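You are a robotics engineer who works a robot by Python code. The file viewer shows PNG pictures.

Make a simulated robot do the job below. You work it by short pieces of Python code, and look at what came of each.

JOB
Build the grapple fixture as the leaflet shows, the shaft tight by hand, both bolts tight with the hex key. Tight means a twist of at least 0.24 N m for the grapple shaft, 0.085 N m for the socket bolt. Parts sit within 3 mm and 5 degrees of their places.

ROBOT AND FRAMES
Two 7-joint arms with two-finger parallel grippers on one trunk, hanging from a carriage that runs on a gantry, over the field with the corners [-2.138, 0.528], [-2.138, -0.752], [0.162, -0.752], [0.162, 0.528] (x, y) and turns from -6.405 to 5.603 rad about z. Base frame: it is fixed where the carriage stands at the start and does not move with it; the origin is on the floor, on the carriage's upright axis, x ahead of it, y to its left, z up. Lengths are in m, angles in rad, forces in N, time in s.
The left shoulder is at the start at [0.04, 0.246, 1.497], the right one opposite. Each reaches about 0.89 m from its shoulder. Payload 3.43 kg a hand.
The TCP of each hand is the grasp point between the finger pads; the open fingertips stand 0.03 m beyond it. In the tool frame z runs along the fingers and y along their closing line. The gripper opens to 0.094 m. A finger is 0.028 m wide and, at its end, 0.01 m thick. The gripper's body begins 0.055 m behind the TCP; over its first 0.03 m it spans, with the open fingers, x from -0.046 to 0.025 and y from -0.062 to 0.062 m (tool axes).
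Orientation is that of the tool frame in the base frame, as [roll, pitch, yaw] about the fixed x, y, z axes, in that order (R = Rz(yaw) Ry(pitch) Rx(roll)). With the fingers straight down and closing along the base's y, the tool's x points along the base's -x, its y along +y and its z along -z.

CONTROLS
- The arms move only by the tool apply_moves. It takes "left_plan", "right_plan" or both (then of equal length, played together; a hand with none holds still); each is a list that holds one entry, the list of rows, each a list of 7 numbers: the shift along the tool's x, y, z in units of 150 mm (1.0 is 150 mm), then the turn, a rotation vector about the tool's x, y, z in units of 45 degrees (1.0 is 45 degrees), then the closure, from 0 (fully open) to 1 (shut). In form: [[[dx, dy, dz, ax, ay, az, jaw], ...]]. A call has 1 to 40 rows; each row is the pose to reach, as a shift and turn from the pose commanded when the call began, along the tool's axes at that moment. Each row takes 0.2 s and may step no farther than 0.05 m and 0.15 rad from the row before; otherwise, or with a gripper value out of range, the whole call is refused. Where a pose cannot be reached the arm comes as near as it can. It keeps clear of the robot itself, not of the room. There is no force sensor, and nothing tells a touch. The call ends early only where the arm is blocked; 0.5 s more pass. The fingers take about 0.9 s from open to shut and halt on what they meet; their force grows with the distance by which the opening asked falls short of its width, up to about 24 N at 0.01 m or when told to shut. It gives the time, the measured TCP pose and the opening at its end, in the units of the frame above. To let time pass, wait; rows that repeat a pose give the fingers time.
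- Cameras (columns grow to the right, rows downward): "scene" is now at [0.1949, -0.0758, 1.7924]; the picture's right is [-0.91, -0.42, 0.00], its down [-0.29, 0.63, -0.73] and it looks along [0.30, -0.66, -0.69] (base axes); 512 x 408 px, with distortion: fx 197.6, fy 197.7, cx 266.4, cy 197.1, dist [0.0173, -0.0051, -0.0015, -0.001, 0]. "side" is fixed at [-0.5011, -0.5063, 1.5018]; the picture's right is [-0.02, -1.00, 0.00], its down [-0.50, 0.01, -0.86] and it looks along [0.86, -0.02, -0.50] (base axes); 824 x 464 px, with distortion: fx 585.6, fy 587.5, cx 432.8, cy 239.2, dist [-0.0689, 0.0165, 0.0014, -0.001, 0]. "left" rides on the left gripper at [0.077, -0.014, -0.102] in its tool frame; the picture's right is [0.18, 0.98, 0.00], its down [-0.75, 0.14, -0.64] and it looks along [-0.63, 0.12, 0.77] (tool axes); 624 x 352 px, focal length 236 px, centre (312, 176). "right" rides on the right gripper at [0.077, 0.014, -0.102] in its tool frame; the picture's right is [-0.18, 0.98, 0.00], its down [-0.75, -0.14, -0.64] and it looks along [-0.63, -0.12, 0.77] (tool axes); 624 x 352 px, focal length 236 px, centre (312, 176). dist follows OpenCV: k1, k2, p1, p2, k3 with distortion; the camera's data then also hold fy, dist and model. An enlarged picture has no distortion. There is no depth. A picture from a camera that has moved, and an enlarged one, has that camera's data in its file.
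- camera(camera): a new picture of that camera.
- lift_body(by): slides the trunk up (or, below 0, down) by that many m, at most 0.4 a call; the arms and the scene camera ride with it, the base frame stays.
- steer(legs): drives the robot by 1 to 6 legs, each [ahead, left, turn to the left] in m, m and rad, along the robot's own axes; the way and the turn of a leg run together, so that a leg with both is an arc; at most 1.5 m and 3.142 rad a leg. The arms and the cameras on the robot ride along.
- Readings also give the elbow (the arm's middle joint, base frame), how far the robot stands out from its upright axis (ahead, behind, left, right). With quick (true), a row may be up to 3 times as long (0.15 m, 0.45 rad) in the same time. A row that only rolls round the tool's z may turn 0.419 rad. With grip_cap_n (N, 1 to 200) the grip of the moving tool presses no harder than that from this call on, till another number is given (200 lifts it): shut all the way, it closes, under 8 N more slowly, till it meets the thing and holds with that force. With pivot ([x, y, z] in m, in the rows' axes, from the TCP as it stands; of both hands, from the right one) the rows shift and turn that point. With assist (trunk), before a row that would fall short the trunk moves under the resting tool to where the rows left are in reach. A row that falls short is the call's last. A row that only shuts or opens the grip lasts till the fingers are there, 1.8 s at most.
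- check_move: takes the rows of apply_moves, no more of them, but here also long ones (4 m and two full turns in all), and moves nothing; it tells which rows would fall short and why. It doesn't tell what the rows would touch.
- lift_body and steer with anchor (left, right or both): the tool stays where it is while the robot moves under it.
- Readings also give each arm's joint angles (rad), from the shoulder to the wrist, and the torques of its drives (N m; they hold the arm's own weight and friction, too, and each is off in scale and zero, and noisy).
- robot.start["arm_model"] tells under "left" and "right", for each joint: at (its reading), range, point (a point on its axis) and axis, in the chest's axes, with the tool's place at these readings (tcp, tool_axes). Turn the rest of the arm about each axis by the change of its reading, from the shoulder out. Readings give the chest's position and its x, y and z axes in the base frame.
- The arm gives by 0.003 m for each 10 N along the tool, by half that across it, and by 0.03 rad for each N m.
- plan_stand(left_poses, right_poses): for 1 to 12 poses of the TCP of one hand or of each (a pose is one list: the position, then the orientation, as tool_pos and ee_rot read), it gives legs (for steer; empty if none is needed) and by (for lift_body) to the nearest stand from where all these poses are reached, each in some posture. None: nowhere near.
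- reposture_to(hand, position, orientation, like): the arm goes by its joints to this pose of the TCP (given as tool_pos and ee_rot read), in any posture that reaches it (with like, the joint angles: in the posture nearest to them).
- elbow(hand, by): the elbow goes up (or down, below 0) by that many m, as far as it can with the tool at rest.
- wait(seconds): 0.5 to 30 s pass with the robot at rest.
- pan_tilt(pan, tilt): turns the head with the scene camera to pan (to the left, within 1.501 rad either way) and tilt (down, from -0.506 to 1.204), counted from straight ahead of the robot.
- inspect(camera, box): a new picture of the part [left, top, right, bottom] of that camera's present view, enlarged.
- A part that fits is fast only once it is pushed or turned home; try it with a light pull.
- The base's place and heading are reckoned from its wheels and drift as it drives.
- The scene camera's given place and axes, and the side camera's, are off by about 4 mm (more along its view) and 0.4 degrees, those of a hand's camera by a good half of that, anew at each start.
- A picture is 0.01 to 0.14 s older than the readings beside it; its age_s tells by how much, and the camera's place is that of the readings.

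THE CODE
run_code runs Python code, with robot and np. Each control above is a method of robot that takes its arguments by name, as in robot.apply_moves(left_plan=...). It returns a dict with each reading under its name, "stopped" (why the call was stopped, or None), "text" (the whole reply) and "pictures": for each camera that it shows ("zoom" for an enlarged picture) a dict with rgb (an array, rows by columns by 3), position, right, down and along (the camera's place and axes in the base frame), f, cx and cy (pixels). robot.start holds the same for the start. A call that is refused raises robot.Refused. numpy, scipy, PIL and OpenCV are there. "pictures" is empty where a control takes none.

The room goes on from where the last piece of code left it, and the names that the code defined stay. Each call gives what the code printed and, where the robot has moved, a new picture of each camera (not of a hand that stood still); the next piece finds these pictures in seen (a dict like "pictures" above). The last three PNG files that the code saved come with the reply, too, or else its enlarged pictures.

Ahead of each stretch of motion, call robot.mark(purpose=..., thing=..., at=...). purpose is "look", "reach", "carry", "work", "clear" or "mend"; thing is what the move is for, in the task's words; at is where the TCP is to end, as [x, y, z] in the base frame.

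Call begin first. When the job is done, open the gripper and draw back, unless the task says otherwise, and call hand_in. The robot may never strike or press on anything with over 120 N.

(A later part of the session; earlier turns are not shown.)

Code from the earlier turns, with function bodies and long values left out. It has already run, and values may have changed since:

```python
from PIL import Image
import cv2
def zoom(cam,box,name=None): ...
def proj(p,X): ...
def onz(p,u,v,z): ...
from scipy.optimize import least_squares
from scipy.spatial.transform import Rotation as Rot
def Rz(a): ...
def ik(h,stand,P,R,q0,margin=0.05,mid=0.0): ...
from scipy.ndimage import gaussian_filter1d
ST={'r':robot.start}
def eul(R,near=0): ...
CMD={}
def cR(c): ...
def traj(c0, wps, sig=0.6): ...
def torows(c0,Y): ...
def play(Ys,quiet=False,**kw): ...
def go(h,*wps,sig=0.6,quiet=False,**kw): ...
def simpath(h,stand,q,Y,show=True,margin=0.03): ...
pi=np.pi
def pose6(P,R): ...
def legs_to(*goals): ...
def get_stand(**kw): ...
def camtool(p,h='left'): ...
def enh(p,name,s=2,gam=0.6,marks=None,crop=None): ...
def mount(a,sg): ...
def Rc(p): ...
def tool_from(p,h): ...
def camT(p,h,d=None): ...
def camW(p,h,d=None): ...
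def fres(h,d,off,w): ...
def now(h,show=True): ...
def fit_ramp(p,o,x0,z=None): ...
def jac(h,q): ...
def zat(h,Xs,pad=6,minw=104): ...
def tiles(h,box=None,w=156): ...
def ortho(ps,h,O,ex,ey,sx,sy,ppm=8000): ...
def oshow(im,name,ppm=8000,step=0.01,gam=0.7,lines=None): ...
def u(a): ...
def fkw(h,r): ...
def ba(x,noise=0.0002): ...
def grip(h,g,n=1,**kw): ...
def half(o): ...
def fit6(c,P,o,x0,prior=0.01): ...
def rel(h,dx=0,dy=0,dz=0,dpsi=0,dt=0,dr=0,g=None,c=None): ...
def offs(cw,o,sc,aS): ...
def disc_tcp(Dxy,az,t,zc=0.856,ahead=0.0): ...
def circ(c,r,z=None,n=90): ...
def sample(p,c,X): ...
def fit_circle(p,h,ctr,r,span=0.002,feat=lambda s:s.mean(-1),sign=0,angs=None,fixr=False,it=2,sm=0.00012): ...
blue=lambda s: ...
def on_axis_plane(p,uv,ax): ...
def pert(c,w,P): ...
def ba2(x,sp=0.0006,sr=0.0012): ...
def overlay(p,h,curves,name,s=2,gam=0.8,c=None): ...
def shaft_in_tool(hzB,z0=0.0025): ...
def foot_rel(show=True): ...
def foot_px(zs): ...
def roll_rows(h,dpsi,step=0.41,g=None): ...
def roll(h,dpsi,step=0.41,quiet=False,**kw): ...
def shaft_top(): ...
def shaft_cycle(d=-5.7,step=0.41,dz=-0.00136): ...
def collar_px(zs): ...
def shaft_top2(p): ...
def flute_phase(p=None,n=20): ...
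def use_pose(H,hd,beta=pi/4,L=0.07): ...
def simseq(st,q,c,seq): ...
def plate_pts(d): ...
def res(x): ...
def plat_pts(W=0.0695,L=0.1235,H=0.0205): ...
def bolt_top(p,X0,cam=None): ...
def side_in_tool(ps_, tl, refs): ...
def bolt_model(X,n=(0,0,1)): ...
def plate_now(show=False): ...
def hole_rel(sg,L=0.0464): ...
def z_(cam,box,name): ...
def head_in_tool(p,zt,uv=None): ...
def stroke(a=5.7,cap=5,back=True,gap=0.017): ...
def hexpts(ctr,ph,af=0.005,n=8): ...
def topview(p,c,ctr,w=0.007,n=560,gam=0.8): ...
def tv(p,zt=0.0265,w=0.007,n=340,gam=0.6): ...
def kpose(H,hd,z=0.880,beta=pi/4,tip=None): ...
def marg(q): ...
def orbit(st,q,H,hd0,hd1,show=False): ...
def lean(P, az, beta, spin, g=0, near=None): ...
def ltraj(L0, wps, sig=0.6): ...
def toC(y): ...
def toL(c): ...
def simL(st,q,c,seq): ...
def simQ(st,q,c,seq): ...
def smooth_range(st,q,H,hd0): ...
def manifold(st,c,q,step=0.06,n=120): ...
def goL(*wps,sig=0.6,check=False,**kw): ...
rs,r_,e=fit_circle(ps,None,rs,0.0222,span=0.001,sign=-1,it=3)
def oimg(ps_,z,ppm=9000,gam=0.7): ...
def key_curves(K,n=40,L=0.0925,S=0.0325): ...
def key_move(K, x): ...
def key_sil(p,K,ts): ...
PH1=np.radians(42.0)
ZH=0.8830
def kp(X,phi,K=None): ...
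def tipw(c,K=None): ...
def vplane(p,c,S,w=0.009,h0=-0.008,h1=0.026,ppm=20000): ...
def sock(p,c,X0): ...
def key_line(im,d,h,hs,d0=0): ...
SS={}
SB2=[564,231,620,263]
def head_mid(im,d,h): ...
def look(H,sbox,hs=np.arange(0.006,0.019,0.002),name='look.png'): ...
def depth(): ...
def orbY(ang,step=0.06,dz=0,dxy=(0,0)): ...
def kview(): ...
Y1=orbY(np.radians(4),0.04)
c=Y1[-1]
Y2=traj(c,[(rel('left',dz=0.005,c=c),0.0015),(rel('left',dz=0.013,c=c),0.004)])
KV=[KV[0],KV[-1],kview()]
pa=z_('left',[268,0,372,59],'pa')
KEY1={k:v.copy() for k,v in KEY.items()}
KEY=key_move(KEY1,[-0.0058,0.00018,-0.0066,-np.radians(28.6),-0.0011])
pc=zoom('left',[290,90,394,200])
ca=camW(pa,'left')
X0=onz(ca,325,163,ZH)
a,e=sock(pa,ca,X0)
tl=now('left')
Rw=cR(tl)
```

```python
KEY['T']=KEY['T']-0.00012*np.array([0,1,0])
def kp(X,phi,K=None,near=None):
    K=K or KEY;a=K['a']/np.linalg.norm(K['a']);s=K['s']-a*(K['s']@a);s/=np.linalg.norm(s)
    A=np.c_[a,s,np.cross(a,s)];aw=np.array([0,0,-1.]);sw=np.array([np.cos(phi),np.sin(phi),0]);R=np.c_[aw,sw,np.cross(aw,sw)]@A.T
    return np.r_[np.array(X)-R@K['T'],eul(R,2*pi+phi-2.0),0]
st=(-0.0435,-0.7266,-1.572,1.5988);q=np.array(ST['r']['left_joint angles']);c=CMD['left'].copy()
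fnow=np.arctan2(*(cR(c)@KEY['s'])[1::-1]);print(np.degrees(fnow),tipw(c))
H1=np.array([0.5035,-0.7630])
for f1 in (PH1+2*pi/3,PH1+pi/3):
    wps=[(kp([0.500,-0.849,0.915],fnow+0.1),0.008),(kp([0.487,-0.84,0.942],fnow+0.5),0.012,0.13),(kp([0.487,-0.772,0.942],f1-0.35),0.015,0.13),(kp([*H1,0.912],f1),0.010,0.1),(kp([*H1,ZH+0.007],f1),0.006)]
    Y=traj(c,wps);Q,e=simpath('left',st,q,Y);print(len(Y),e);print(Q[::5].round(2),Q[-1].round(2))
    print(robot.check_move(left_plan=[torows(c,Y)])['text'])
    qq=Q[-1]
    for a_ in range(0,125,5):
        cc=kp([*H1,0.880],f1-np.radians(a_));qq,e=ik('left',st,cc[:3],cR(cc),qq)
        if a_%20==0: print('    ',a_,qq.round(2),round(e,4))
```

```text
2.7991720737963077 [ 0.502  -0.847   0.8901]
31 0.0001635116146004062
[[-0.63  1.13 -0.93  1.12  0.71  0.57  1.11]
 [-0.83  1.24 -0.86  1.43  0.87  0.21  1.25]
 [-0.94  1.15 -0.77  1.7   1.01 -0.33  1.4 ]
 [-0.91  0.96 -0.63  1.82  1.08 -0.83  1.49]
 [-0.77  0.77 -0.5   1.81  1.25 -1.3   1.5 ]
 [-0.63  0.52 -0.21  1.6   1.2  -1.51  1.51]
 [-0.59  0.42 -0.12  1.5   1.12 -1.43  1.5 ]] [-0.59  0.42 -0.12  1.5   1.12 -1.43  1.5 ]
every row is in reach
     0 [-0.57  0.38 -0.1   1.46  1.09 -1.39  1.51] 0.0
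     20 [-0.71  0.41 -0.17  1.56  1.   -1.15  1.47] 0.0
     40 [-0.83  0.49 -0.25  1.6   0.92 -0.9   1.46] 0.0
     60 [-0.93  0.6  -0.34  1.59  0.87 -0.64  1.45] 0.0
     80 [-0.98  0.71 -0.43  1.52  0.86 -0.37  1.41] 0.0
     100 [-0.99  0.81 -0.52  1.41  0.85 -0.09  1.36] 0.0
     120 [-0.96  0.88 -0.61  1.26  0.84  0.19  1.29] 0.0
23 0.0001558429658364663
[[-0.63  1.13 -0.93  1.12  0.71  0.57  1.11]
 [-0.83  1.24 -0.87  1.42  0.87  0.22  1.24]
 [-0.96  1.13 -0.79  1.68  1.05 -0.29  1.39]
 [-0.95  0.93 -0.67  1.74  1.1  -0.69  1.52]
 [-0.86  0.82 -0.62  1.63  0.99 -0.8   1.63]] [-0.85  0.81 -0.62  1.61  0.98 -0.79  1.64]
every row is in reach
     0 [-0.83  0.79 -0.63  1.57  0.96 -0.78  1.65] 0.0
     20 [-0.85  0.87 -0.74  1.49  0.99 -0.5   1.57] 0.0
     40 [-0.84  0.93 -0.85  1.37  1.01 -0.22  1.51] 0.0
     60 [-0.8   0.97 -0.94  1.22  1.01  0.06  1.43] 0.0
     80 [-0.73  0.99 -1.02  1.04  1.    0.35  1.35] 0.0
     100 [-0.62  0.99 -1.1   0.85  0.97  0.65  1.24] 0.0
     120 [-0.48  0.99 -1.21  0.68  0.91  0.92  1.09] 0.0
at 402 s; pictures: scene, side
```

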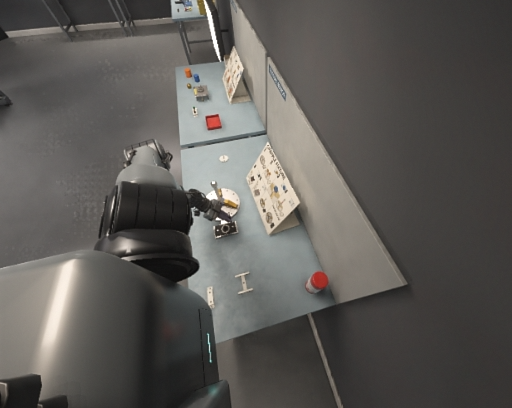

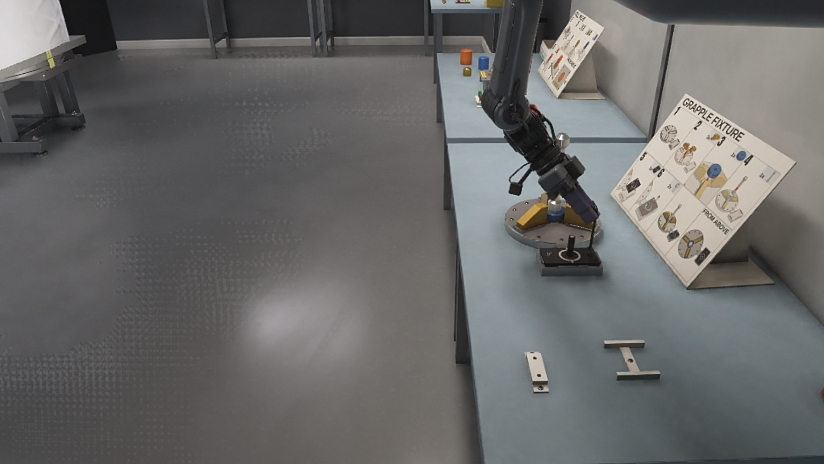

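```python
SB1=[522,229,578,261];sa=zoom('side',SB1)
S=onz(sa,404,346,ZH)
for _ in range(2):
    im,d,h,n,v=vplane(sa,sa,S);m,w=head_mid(im,d,h);S=S+m*n;print(m,w)
SS[tuple(SB1)]=S
f1=PH1+2*pi/3
wps=[(kp([0.500,-0.849,0.915],fnow+0.1),0.008),(kp([0.487,-0.84,0.942],fnow+0.5),0.012,0.13),(kp([0.487,-0.772,0.942],f1-0.35),0.015,0.13),(kp([*H1,0.912],f1),0.010,0.1),(kp([*H1,ZH+0.006],f1),0.006)]
robot.mark(purpose='carry',thing='hex key',at=[float(x) for x in wps[-1][0][:3]])
go('left',*wps)
xy=look(H1,SB1,np.arange(0.011,0.022,0.002))
overlay(ST['pa'],'x',key_curves(KEY),'ov2.png',c=camT(ST['pa'],'left'),gam=0.5)
```

```text
0.00022499999999994486 9.75
-5.377642775528102e-17 9.7
left P [ 0.4865 -0.7781  0.9789] eul [ 7.0428  0.771  -0.0136] err mm [0.3 0.1 0.8] gap 0.0047
   q [-0.597, 0.438, -0.127, 1.517, 1.075, -1.452, 1.553] tq [-2.53, 7.12, 3.49, 5.26, 0.87, 0.15, 0.13] elbow [0.3385, -0.6207, 1.3261]
   t 408.6 chest [-0.043, -0.7265, 1.5962] stopped None
head mid -0.00 w 9.7 key lat mm [1.65 1.65 1.65 1.65 1.65 1.65] w [5.3 5.3 5.3 5.3 5.3 5.3]
head mid 0.02 w 9.7 key lat mm [1.1  1.   1.   0.85 0.85 0.75] w [5. 5. 5. 5. 5. 5.]
key - socket xy mm [ 1.05 -1.3 ] tip [ 0.5045 -0.7646  0.8895]
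at 409 s; pictures: scene, left, side, look.png, ov2.png
```

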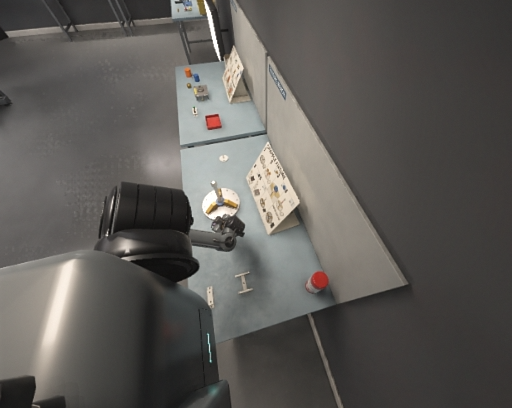

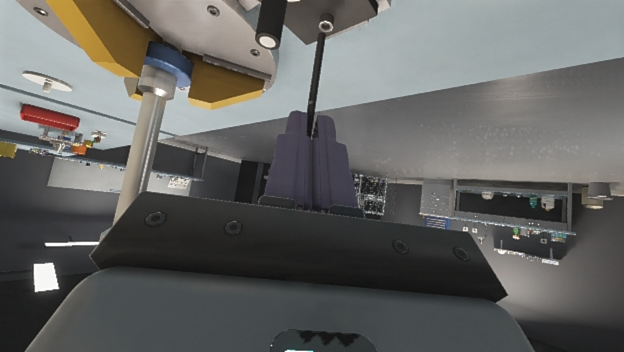

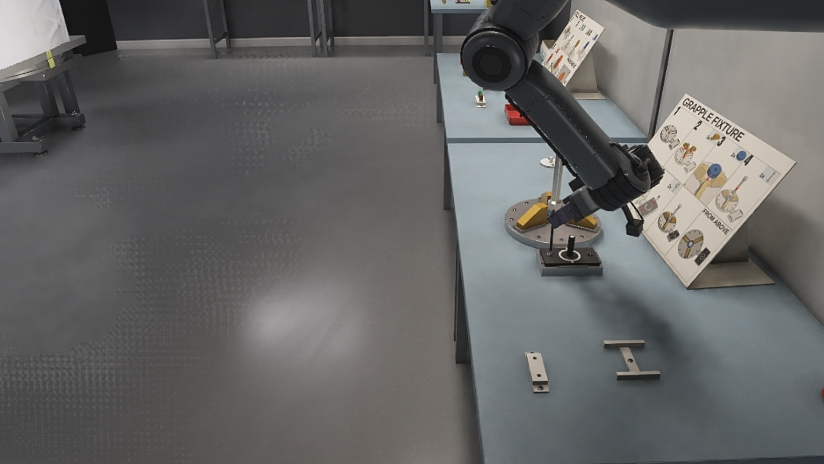

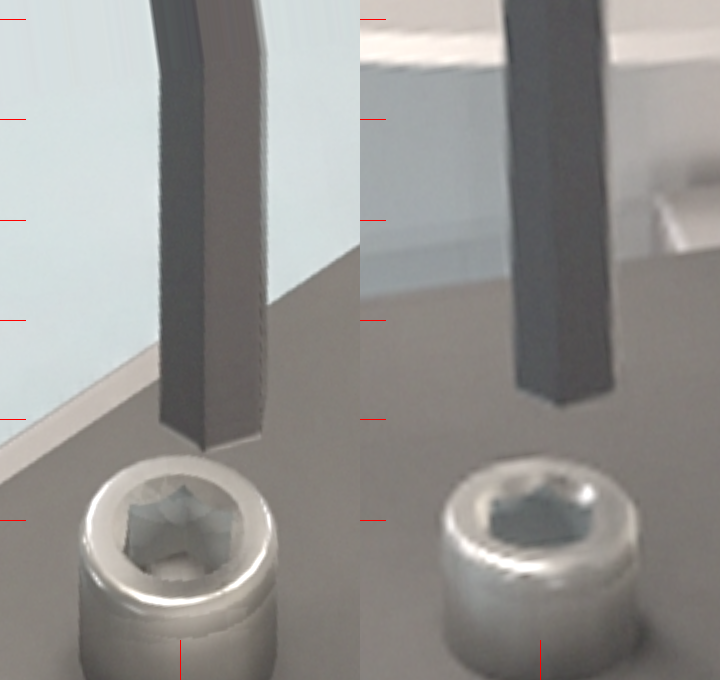

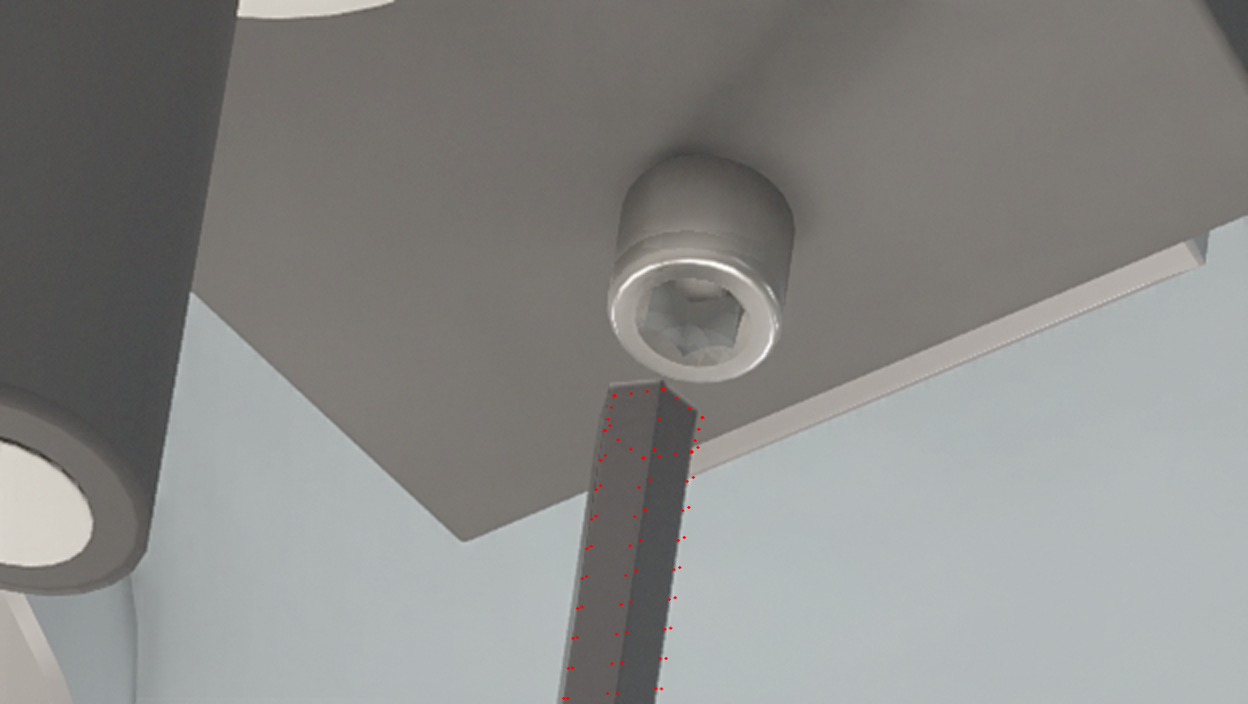

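```python
sw_=zoom('side',[515,215,595,260]);S=SS[tuple(SB1)]
im,d,h,n,v=vplane(sw_,sw_,S,h0=-0.008,h1=0.056);o=key_line(im,d,h,np.arange(0.012,0.053,0.004));print((o[:,:2]*1000).round(2).T,o[:,2]);pf_=np.polyfit(o[:,0],o[:,1],1);print('side slope deg',np.degrees(pf_[0]),'n',n)
im2,d2,h2_,n2,v2=vplane(sw_,sw_,rs,w=0.009,h0=-0.012,h1=0.052)
g=gaussian_filter1d(np.log(im2.mean(-1)+8),2,axis=1,order=1)
for hh in (0.002,0.01,0.02,0.03,0.04):
    row=g[np.argmin(abs(h2_-hh))-10:][:20].mean(0);print(hh,((d2[np.argmin(row[:100])]+d2[260+np.argmax(row[260:])])*500).round(2))
Image.fromarray(np.clip(255*(np.concatenate([im,im2],1)/255.*1.5)**0.6,0,255).astype(np.uint8)).save('look2.png')
pa=ST['pa'];ca=camW(pa,'left');a,e=sock(pa,ca,onz(ca,346,161+30-0,ZH) if False else ST['S1']);print(a,e)
Image.fromarray(topview(pa,ca,a,w=0.005,n=600,gam=0.9)).save('top1.png')
Image.fromarray(np.concatenate([KV[-1],kview()],1)).save('kv.png')
tl=now('left');Rw=cR(tl);print('axis',Rw@KEY['a'],'phase',np.degrees(np.arctan2(*(Rw@KEY['s'])[1::-1]))%60)
```

```text
[[12.   16.   20.   24.   28.   32.   36.   40.   44.   48.   52.  ]
 [ 0.95  0.85  0.75  0.7   0.55  0.4   0.3   0.1  -0.05 -0.15 -0.25]] [5. 5. 5. 5. 5. 5. 5. 5. 5. 5. 5.]
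side slope deg -1.8035148778549666 n [-0.246  -0.9693  0.    ]
0.002 0.02
0.01 -0.0
0.02 -0.0
0.03 -0.0
0.04 -0.0
[ 0.5036 -0.7636  0.883 ] 2.4253788151818887e-05
left cam-TCP [ 0.4878 -0.7797  0.9787] [ 7.0405  0.7695 -0.0149] minus cmd mm [ 1.64 -1.49  0.63] mrad [-9.3 -5.6  7.2]
axis [-0.0076 -0.0002 -1.    ] phase 41.75099446185365
at 409 s; pictures: look2.png, top1.png, kv.png
```

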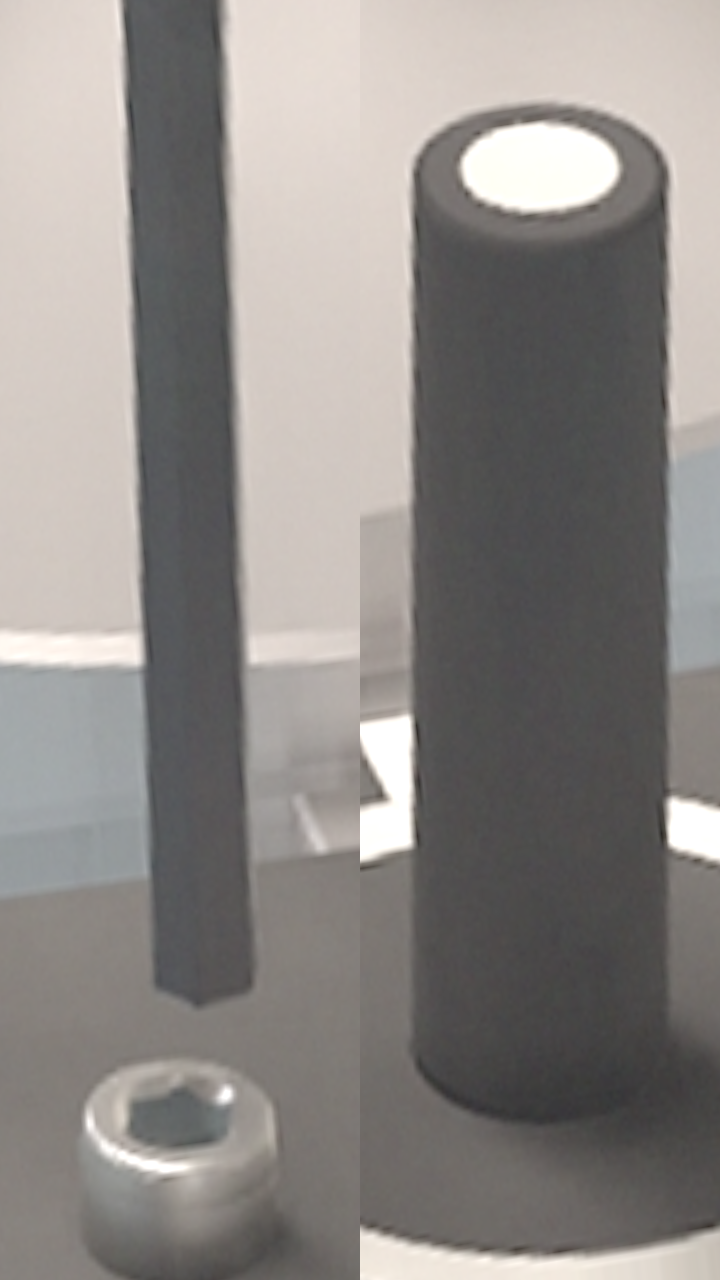

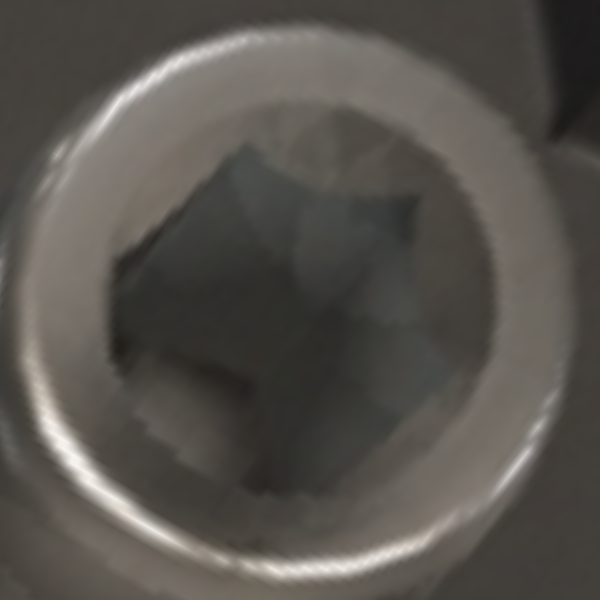

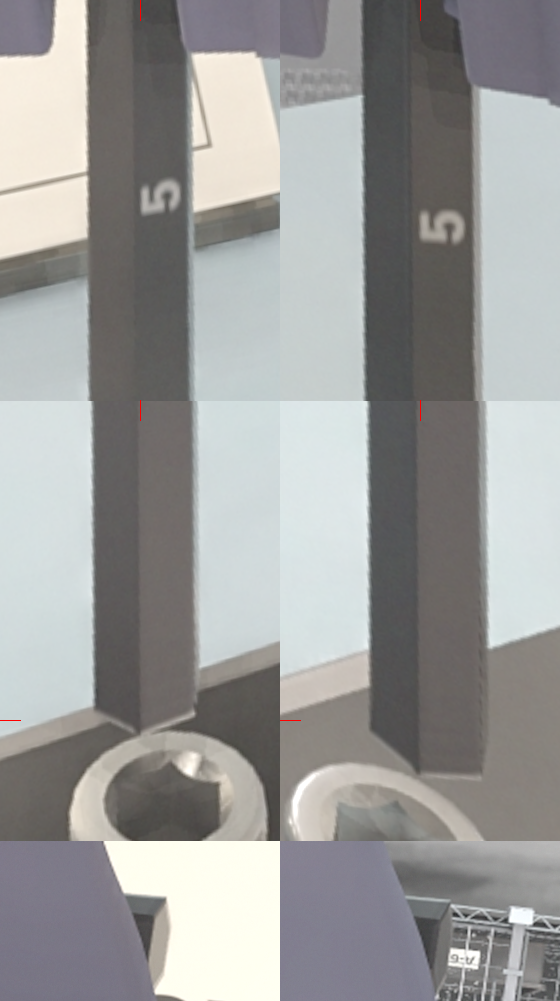

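```python
P,Rw=tool_from(pa,'left');aw=np.array([-0.0238,-0.0264,-1]);aw/=np.linalg.norm(aw);an=Rw.T@aw
G=KEY['T']-0.078*KEY['a'];cT=camT(pa,'left')
def mk(x):
    s=KEY['s']-an*(KEY['s']@an);s/=np.linalg.norm(s);s=Rot.from_rotvec(an*x[2]).as_matrix()@s
    return dict(T=G+an*(0.078+x[0])+[0,x[1],0],a=an,s=s)
def corners(K):
    b=np.cross(K['a'],K['s']);return np.array([K['T']+0.005/np.sqrt(3)*(np.cos(k*pi/3)*K['s']+np.sin(k*pi/3)*b) for k in range(6)])
obs=np.array([[663,381],[609,386],[697,411]])/2
idx=[np.argmin(np.linalg.norm(proj(cT,corners(mk([-0.001,0,0])))-o_,axis=1)) for o_ in obs];print(idx)
s_=least_squares(lambda x:(proj(cT,corners(mk(x))[idx])-obs).ravel(),[0,0,0],x_scale=[1e-3,1e-3,0.02]);print(s_.x,np.degrees(s_.x[2]),s_.fun.round(2))
KEY2=KEY;KEY=mk(s_.x);print(KEY)
overlay(pa,'x',key_curves(KEY),'ov2.png',c=cT,gam=0.5)
print('phase now',np.degrees(np.arctan2(*(Rw@KEY['s'])[1::-1]))%60,'tip',P+Rw@KEY['T'],'S',a)
```

```text
[np.int64(5), np.int64(4), np.int64(0)]
[-0.0012  0.      0.0811] 4.644172919124174 [-0.87  0.23  0.54 -0.44  0.34  0.2 ]
{'T': array([0.0467, 0.0001, 0.0773]), 'a': array([0.7208, 0.0075, 0.6931]), 's': array([ 0.2806,  0.9111, -0.3017])}
phase now 37.095636940259425 tip [ 0.5033 -0.7666  0.8908] S [ 0.5036 -0.7636  0.883 ]
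at 409 s; pictures: ov2.png
```

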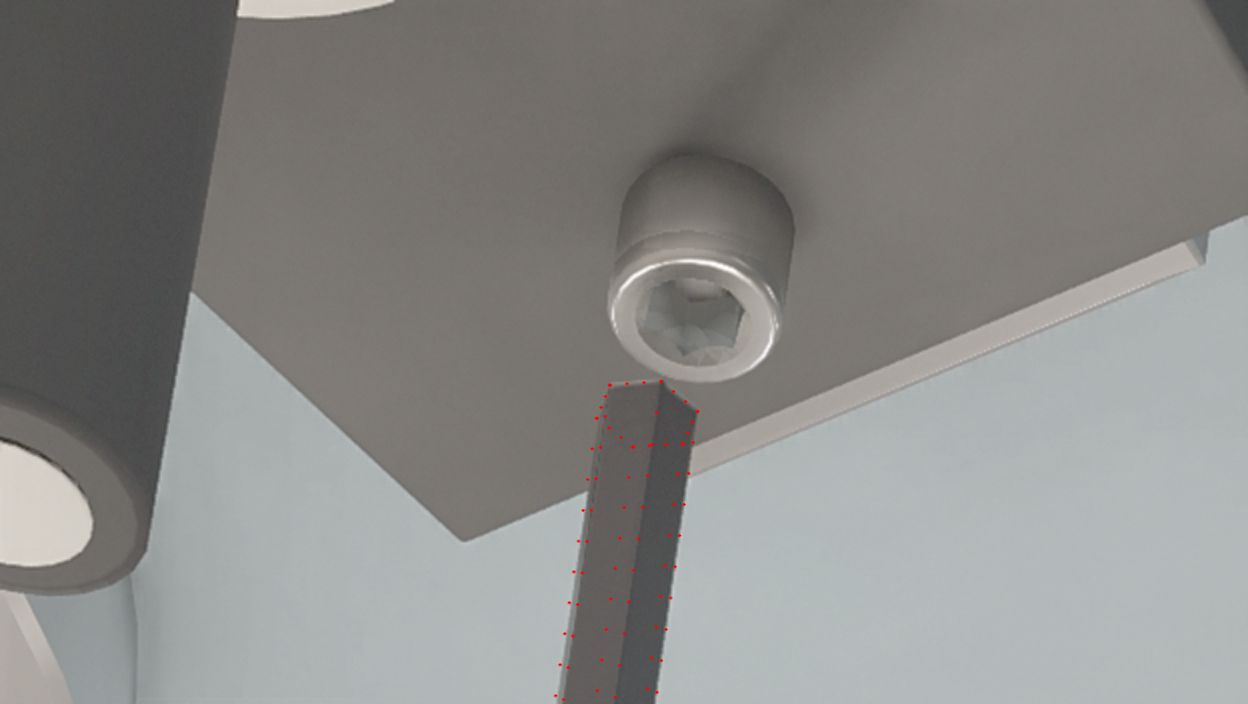

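```python
c=CMD['left'];X=tipw(c);ax=np.cross(aw,[0,0,-1.]);Rc_=Rz(np.radians(4.0))@Rot.from_rotvec(ax).as_matrix()@cR(c)
def pose_tip(X,R,near): return np.r_[X-R@KEY['T'],eul(R,near),0]
c1=pose_tip(X+[-0.0009,0.00145,-0.002],Rc_,c[3]);c2=rel('left',dz=-0.002,c=c1)
go('left',(c1,0.0015,0.03),(c2,0.001))
xy=look(H1,SB1,np.arange(0.006,0.019,0.002))
```

```text
left P [ 0.4851 -0.7815  0.9746] eul [ 7.1128  0.807  -0.0166] err mm [ 0.8 -1.2  1.3] gap 0.0047
   q [-0.538, 0.464, -0.188, 1.447, 1.121, -1.525, 1.592] tq [-2.66, 7.15, 3.67, 4.85, 0.84, 0.02, 0.09] elbow [0.3474, -0.6351, 1.318]
   t 410.2 chest [-0.043, -0.7264, 1.5962] stopped None
head mid -0.00 w 9.7 key lat mm [0.72 0.72 0.7  0.7  0.7  0.7  0.52] w [5.4 5.4 5.3 5.3 5.3 5.3 5. ]
head mid 0.05 w 9.6 key lat mm [-0.15 -0.1  -0.2  -0.15 -0.15 -0.2  -0.2 ] w [5. 5. 5. 5. 5. 5. 5.]
key - socket xy mm [ 0.86 -0.06] tip [ 0.5027 -0.7651  0.8873]
at 410 s; pictures: scene, left, side, look.png
```

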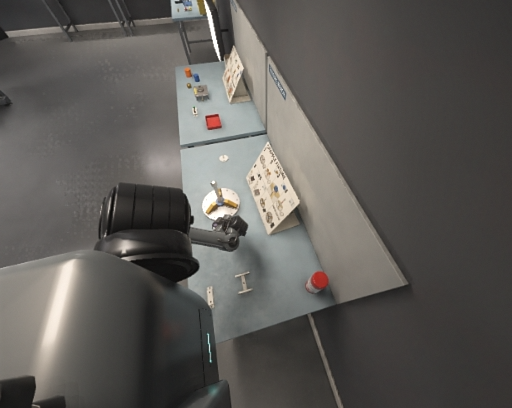

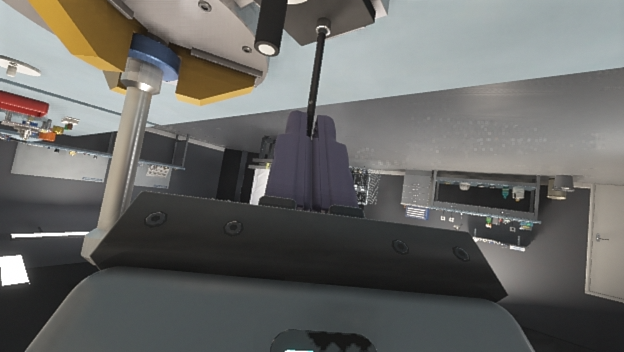

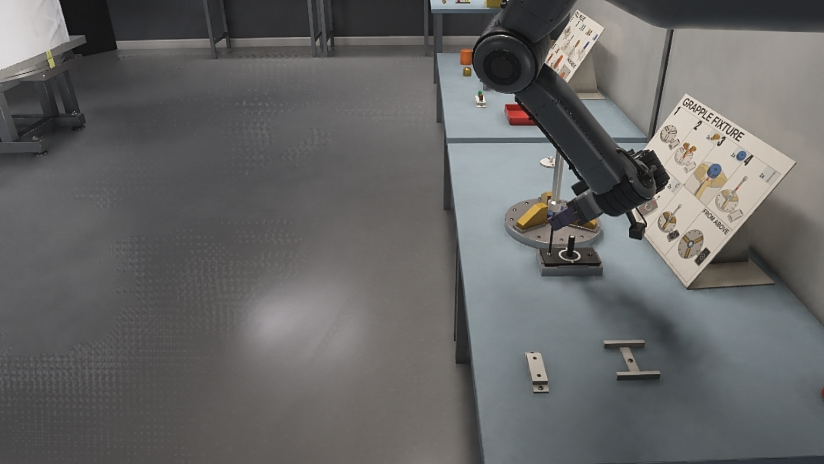

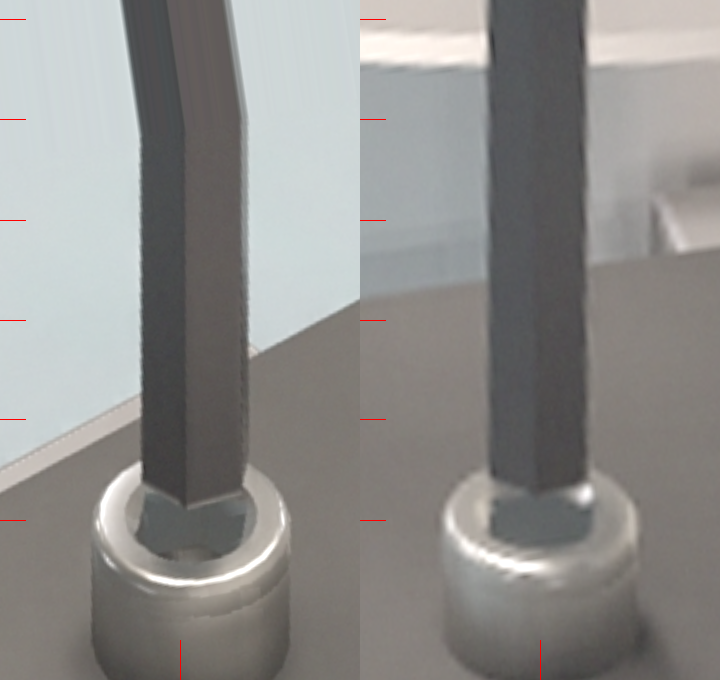

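```python
robot.mark(purpose='work',thing='first socket bolt, hex key',at=[float(x) for x in rel('left',dz=-0.0065)[:3]])
go('left',(rel('left',dx=-0.0003,dz=-0.0012),0.001),(rel('left',dx=-0.0003,dz=-0.0045),0.001))
xy=look(H1,SB1,np.arange(0.005,0.014,0.002));print(depth())
def kview(K=None):
    K=K or KEY;sy=np.array([0,1.,0]);sy-=K['a']*(K['a']@sy);sy/=np.linalg.norm(sy)
    pa=zoom('left',[268,0,372,59]);pb=zoom('left',[268,70,372,129]);pc=zoom('left',[320,160,372,190]);out=[]
    for p,t0,t1 in ((pb,0.038,0.058),(pa,-0.006,0.016)):
        c=camT(p,'left');d=np.arange(-0.007,0.007,1/20000);t=np.arange(t1,t0,-1/20000)
        X=K['T']-t[:,None,None]*K['a']-d[None,:,None]*sy;out.append(np.clip(255*(sample(p,c,X)/255.*1.5)**0.6,0,255).astype(np.uint8))
    out.append(cv2.resize(np.clip(255*(pc['rgb'][:,250:530]/255.*1.5)**0.6,0,255).astype(np.uint8),(280,300))[80:240])
    im=np.concatenate(out,0);cv2.line(im,(140,0),(140,20),(255,0,0),1);cv2.line(im,(140,400),(140,420),(255,0,0),1);cv2.line(im,(0,720),(20,720),(255,0,0),1);return im
KV=[kview()];Image.fromarray(KV[0]).save('kv.png')
```

```text
left P [ 0.4841 -0.7823  0.9689] eul [ 7.1128  0.806  -0.0146] err mm [ 0.1 -2.   0.1] gap 0.0047
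   q [-0.529, 0.447, -0.173, 1.429, 1.105, -1.506, 1.588] tq [-2.18, 7.65, 3.92, 4.0, 0.85, 0.16, 0.04] elbow [0.3447, -0.6373, 1.314]
   t 411.8 chest [-0.0431, -0.7265, 1.5962] stopped None
head mid -0.00 w 9.6 key lat mm [-0.1 -0.1 -0.1 -0.1 -0.1] w [5.3 5.3 5.3 5.3 5.3]
head mid 0.07 w 9.7 key lat mm [-0.05 -0.05 -0.1  -0.05 -0.1 ] w [5. 5. 5. 5. 5.]
key - socket xy mm [-0.07  0.07] tip [ 0.5026 -0.7649  0.8828]
(np.float64(1.03096724886569), array([ 0.5026, -0.7649,  0.8828]))
at 412 s; pictures: scene, left, side, look.png, kv.png
```

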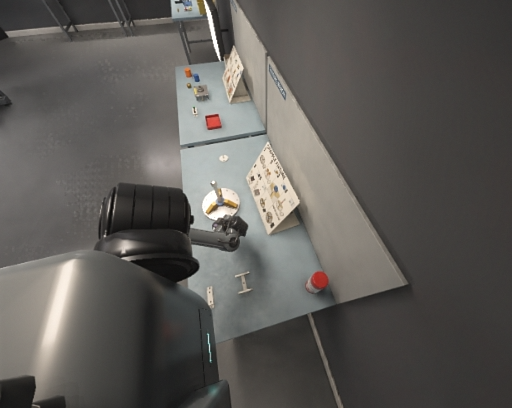

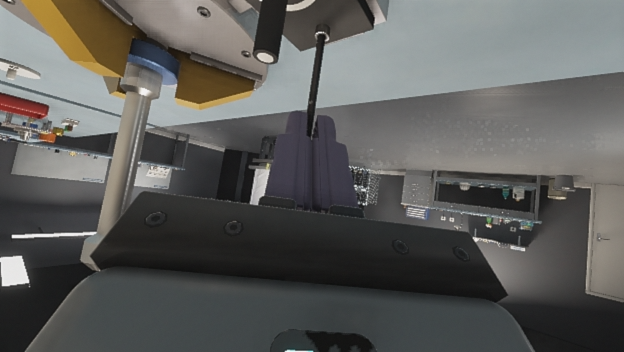

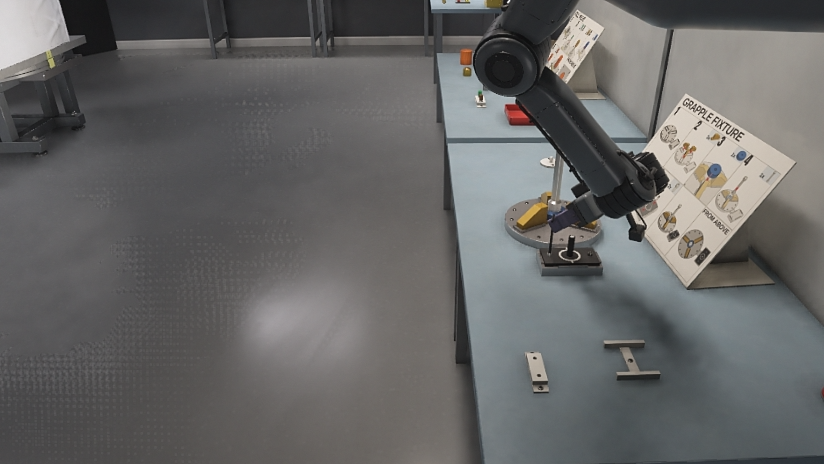

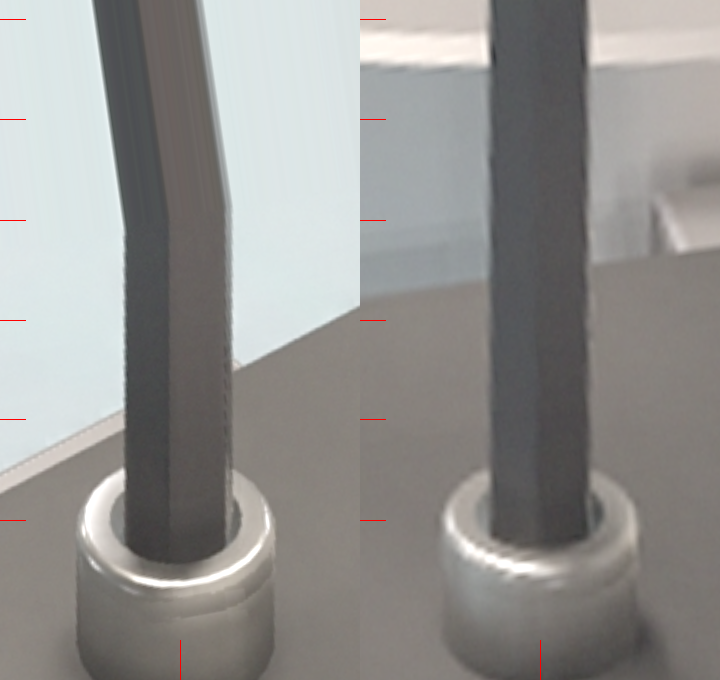

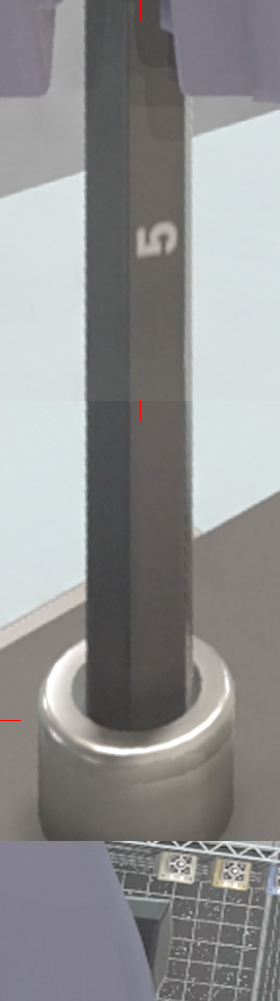

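```python
go('left',(rel('left',dz=-0.0027),0.001));print(depth())
print(robot.check_move(left_plan=[torows(CMD['left'],orbY(-2.3,0.07))])['text'])
KV.append(kview());Image.fromarray(np.concatenate(KV,1)).save('kv.png')
```

```text
left P [ 0.4849 -0.7817  0.9678] eul [ 7.1138  0.808  -0.0156] err mm [ 0.9 -1.4  1.7] gap 0.0047
   q [-0.524, 0.445, -0.176, 1.421, 1.107, -1.504, 1.592] tq [-1.81, 7.38, 2.65, 4.31, 0.67, 0.14, 0.06] elbow [0.3438, -0.637, 1.3136]
   t 412.8 chest [-0.0429, -0.7265, 1.5963] stopped None
(np.float64(2.714834938393205), array([ 0.5031, -0.7656,  0.8817]))
every row is in reach
at 413 s; pictures: scene, side, kv.png
```

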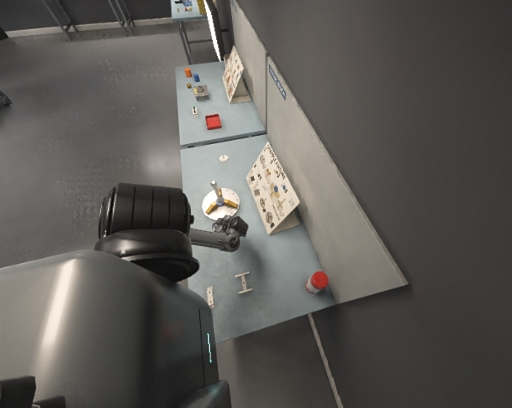

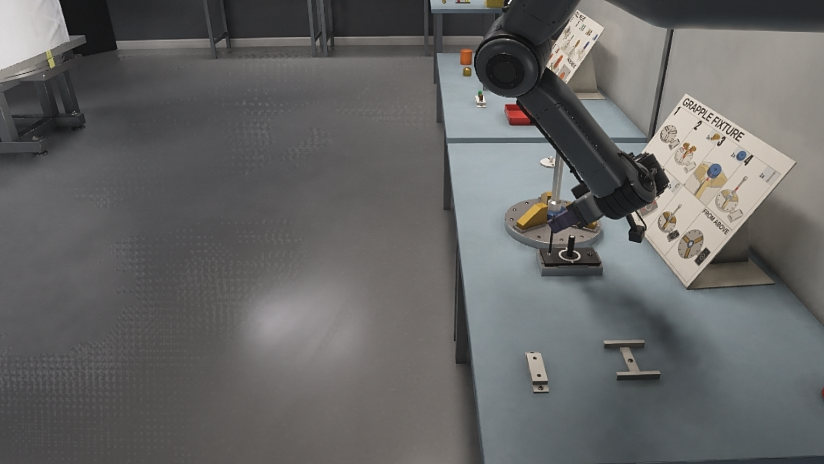

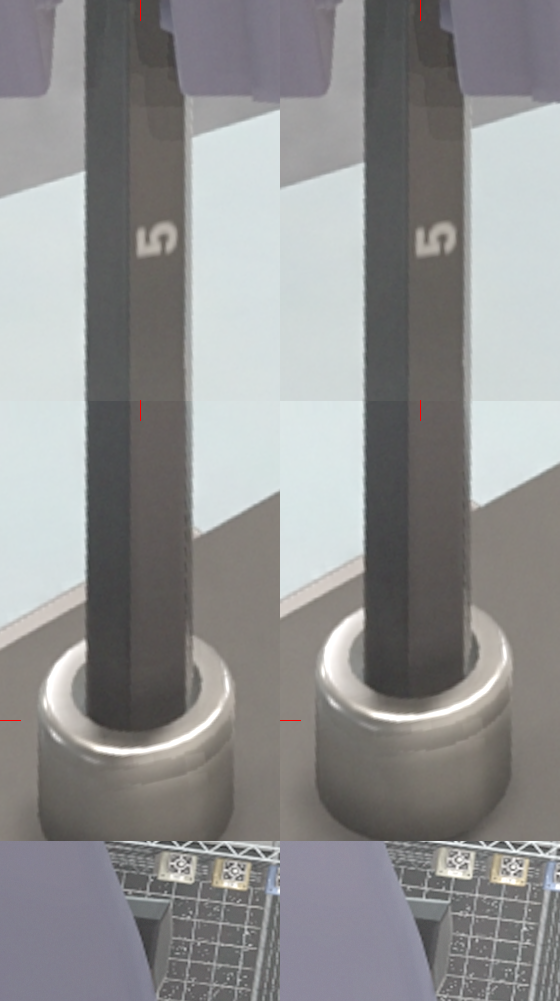

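```python
play({'left':orbY(-np.radians(70),0.055,dz=-0.0005)});print(depth());KV.append(kview())
Image.fromarray(np.concatenate(KV[1:],1)).save('kv.png');sa=z_('side',SB1,'sa')
```

```text
left P [ 0.4818 -0.7533  0.9664] eul [ 5.9006  0.816  -0.0266] err mm [ 2.3 -0.   0.8] gap 0.0047
   q [-0.843, 0.737, -0.604, 1.522, 1.014, -0.644, 1.531] tq [-7.85, 6.33, 0.3, 2.82, 0.1, 0.17, 0.03] elbow [0.4163, -0.5838, 1.4066]
   t 417.9 chest [-0.0432, -0.7262, 1.5985] stopped None
(np.float64(1.933251628263582), array([ 0.5027, -0.7642,  0.8808]))
at 418 s; pictures: scene, left, side, kv.png, sa.png
```

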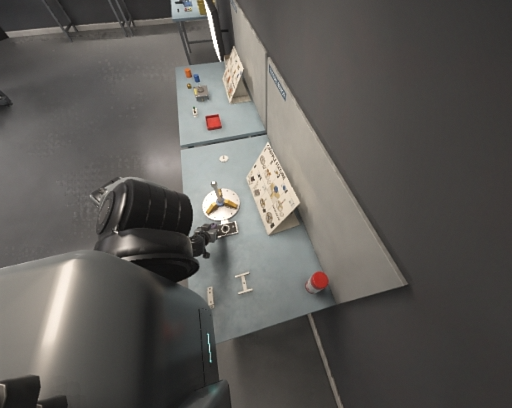

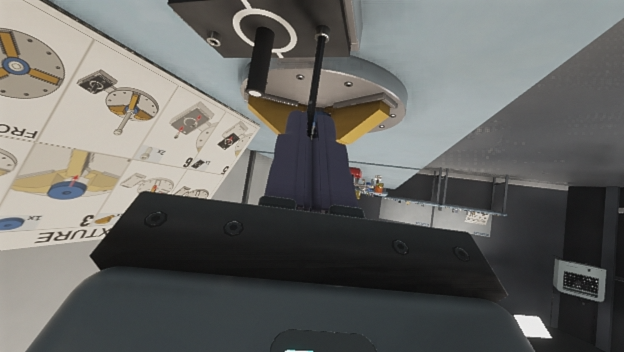

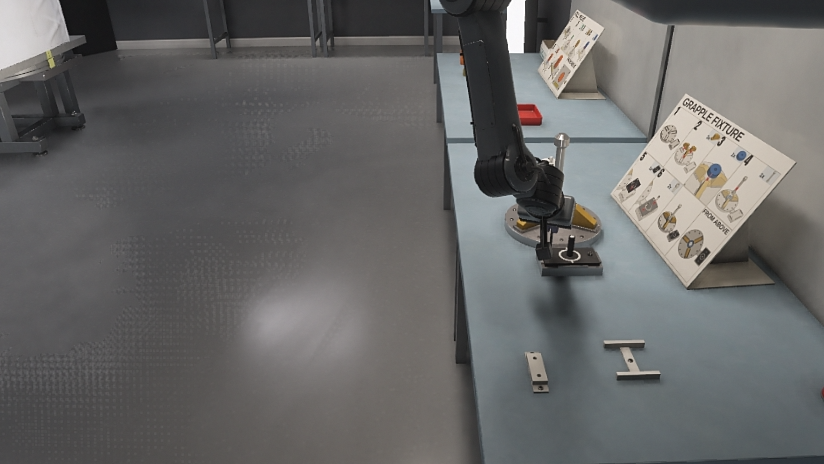

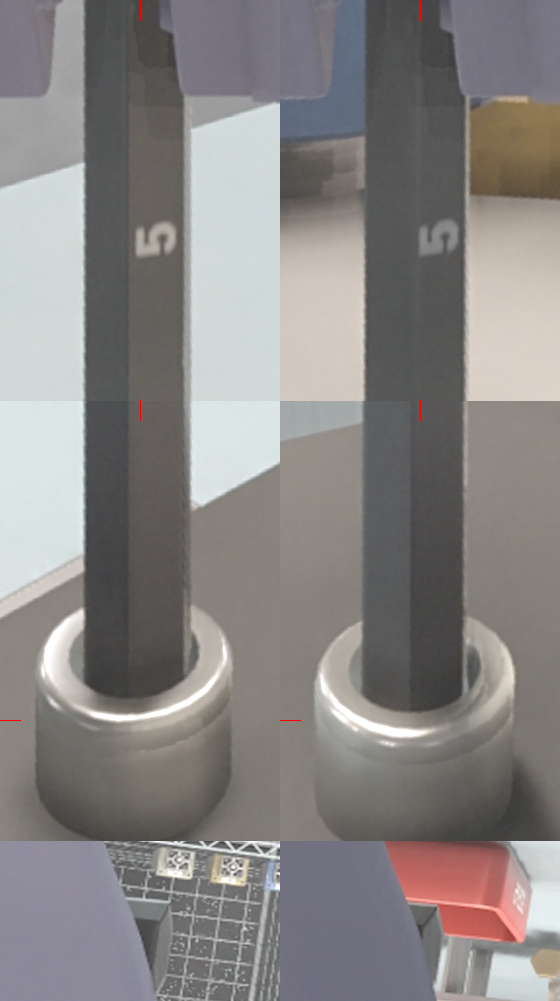

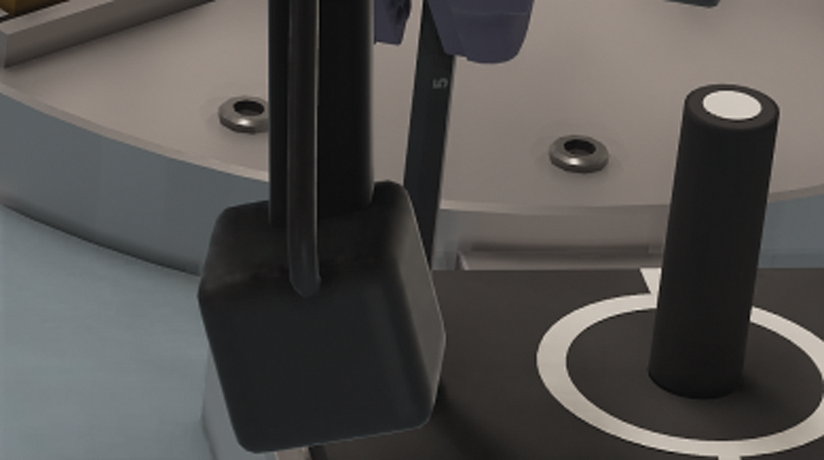

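```python
c=rel('left',dz=-0.0007);Y0=np.array([c]);c_=CMD['left'].copy();CMD['left']=c;Y=orbY(-np.radians(53),0.05,dz=-0.0003);CMD['left']=c_
play({'left':np.r_[Y0,Y]});print(depth());KV.append(kview())
Image.fromarray(np.concatenate(KV[1:],1)).save('kv.png');sa=z_('side',SB1,'sa')
```

```text
left P [ 0.4972 -0.7424  0.9684] eul [ 4.9756  0.82   -0.0216] err mm [ 0.9 -2.2  3.8] gap 0.0045
   q [-0.822, 0.906, -0.866, 1.187, 1.016, 0.105, 1.41] tq [-8.53, 8.36, -1.02, -0.35, 0.08, -0.05, -0.07] elbow [0.4554, -0.6147, 1.4298]
   t 422.5 chest [-0.0434, -0.7263, 1.5987] stopped None
(np.float64(1.8527895328174377), array([ 0.5014, -0.766 ,  0.8807]))
at 422 s; pictures: scene, left, side, kv.png, sa.png
```

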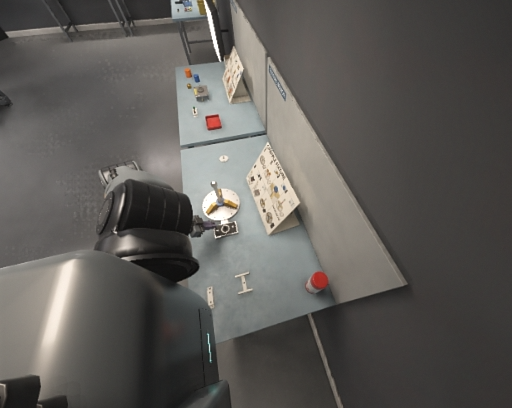

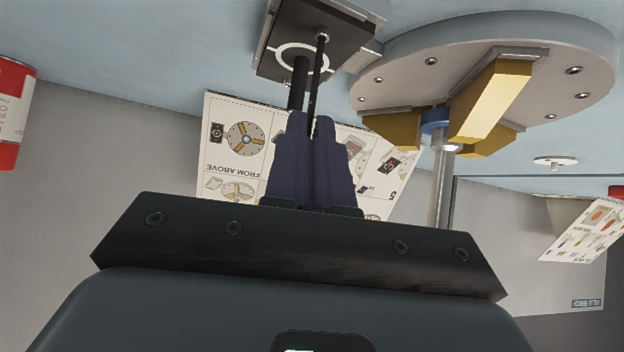

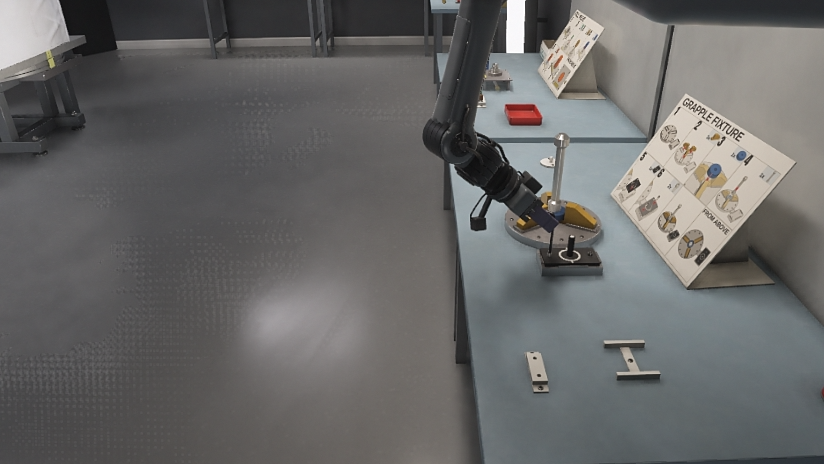

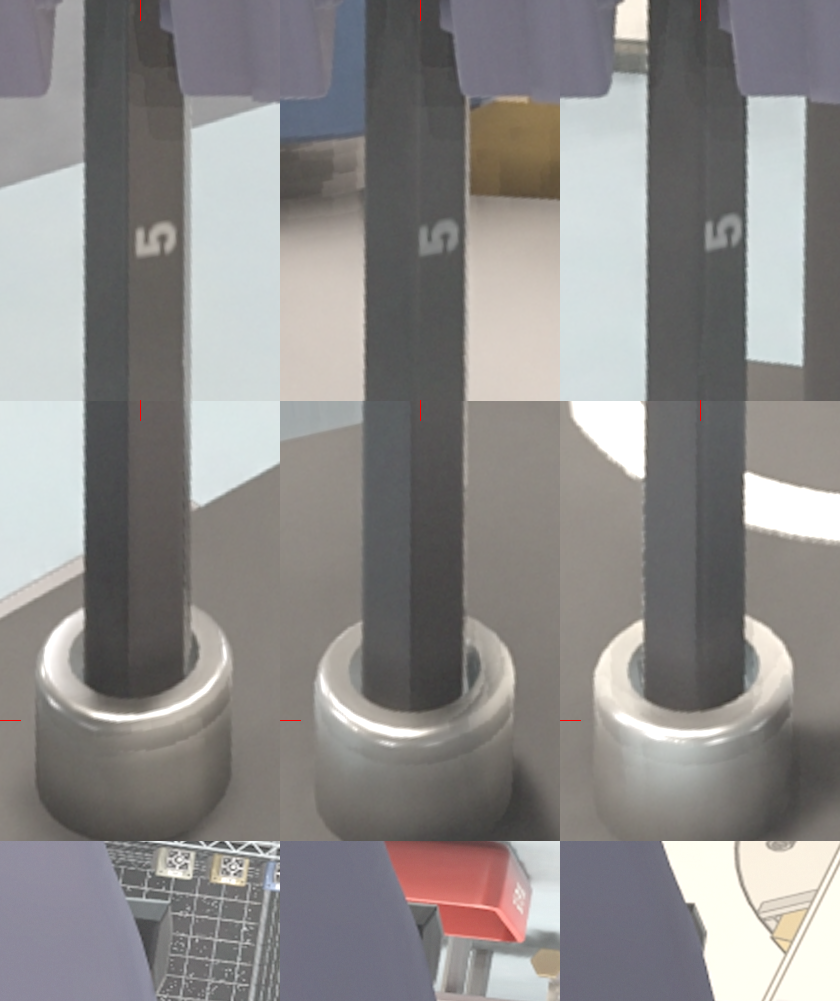

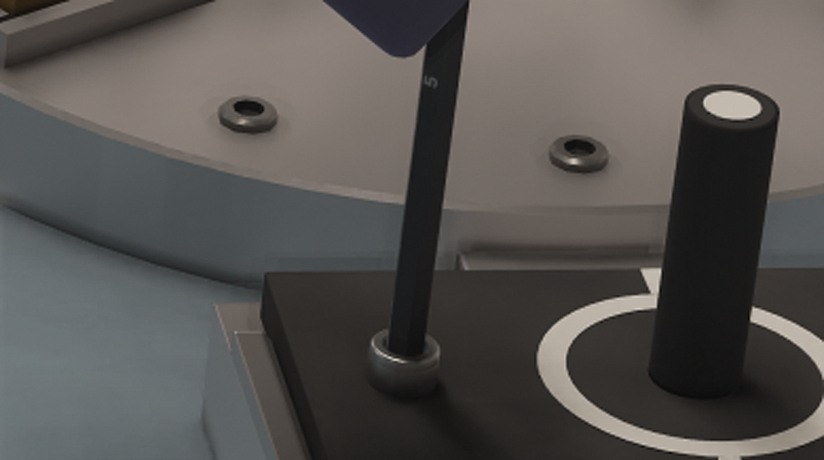

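```python
robot.mark(purpose='clear',thing='first socket bolt, hex key',at=[float(x) for x in rel('left',dz=0.014)[:3]])
Y1=orbY(np.radians(4),0.04);c=Y1[-1];Y2=traj(c,[(rel('left',dz=0.006,c=c),0.0015),(rel('left',dz=0.016,c=c),0.004)])
play({'left':np.r_[Y1,Y2]})
KV.append(kview());Image.fromarray(np.concatenate(KV[1:],1)).save('kv.png');pa=zoom('left',[268,0,372,59])
ca=camW(pa,'left');a,e=sock(pa,ca,np.r_[H1,ZH]);print(a,e)
Image.fromarray(topview(pa,ca,np.r_[H1,ZH],w=0.008,n=560,gam=0.6)).save('top1.png')
sw_=z_('side',[515,205,615,262],'sw')
```

```text
left P [ 0.4953 -0.742   0.9815] eul [ 5.0336  0.811  -0.0146] err mm [ 0.6 -1.5  0.9] gap 0.0047
   q [-0.871, 0.948, -0.845, 1.295, 1.03, 0.017, 1.405] tq [-8.59, 9.27, -0.36, 0.22, 1.5, 0.15, 0.01] elbow [0.4651, -0.6153, 1.4427]
   t 425.0 chest [-0.0436, -0.7263, 1.5986] stopped None
[ 0.504 -0.763  0.883] 0.0001323817643386464
at 425 s; pictures: scene, left, side, kv.png, top1.png, sw.png
```

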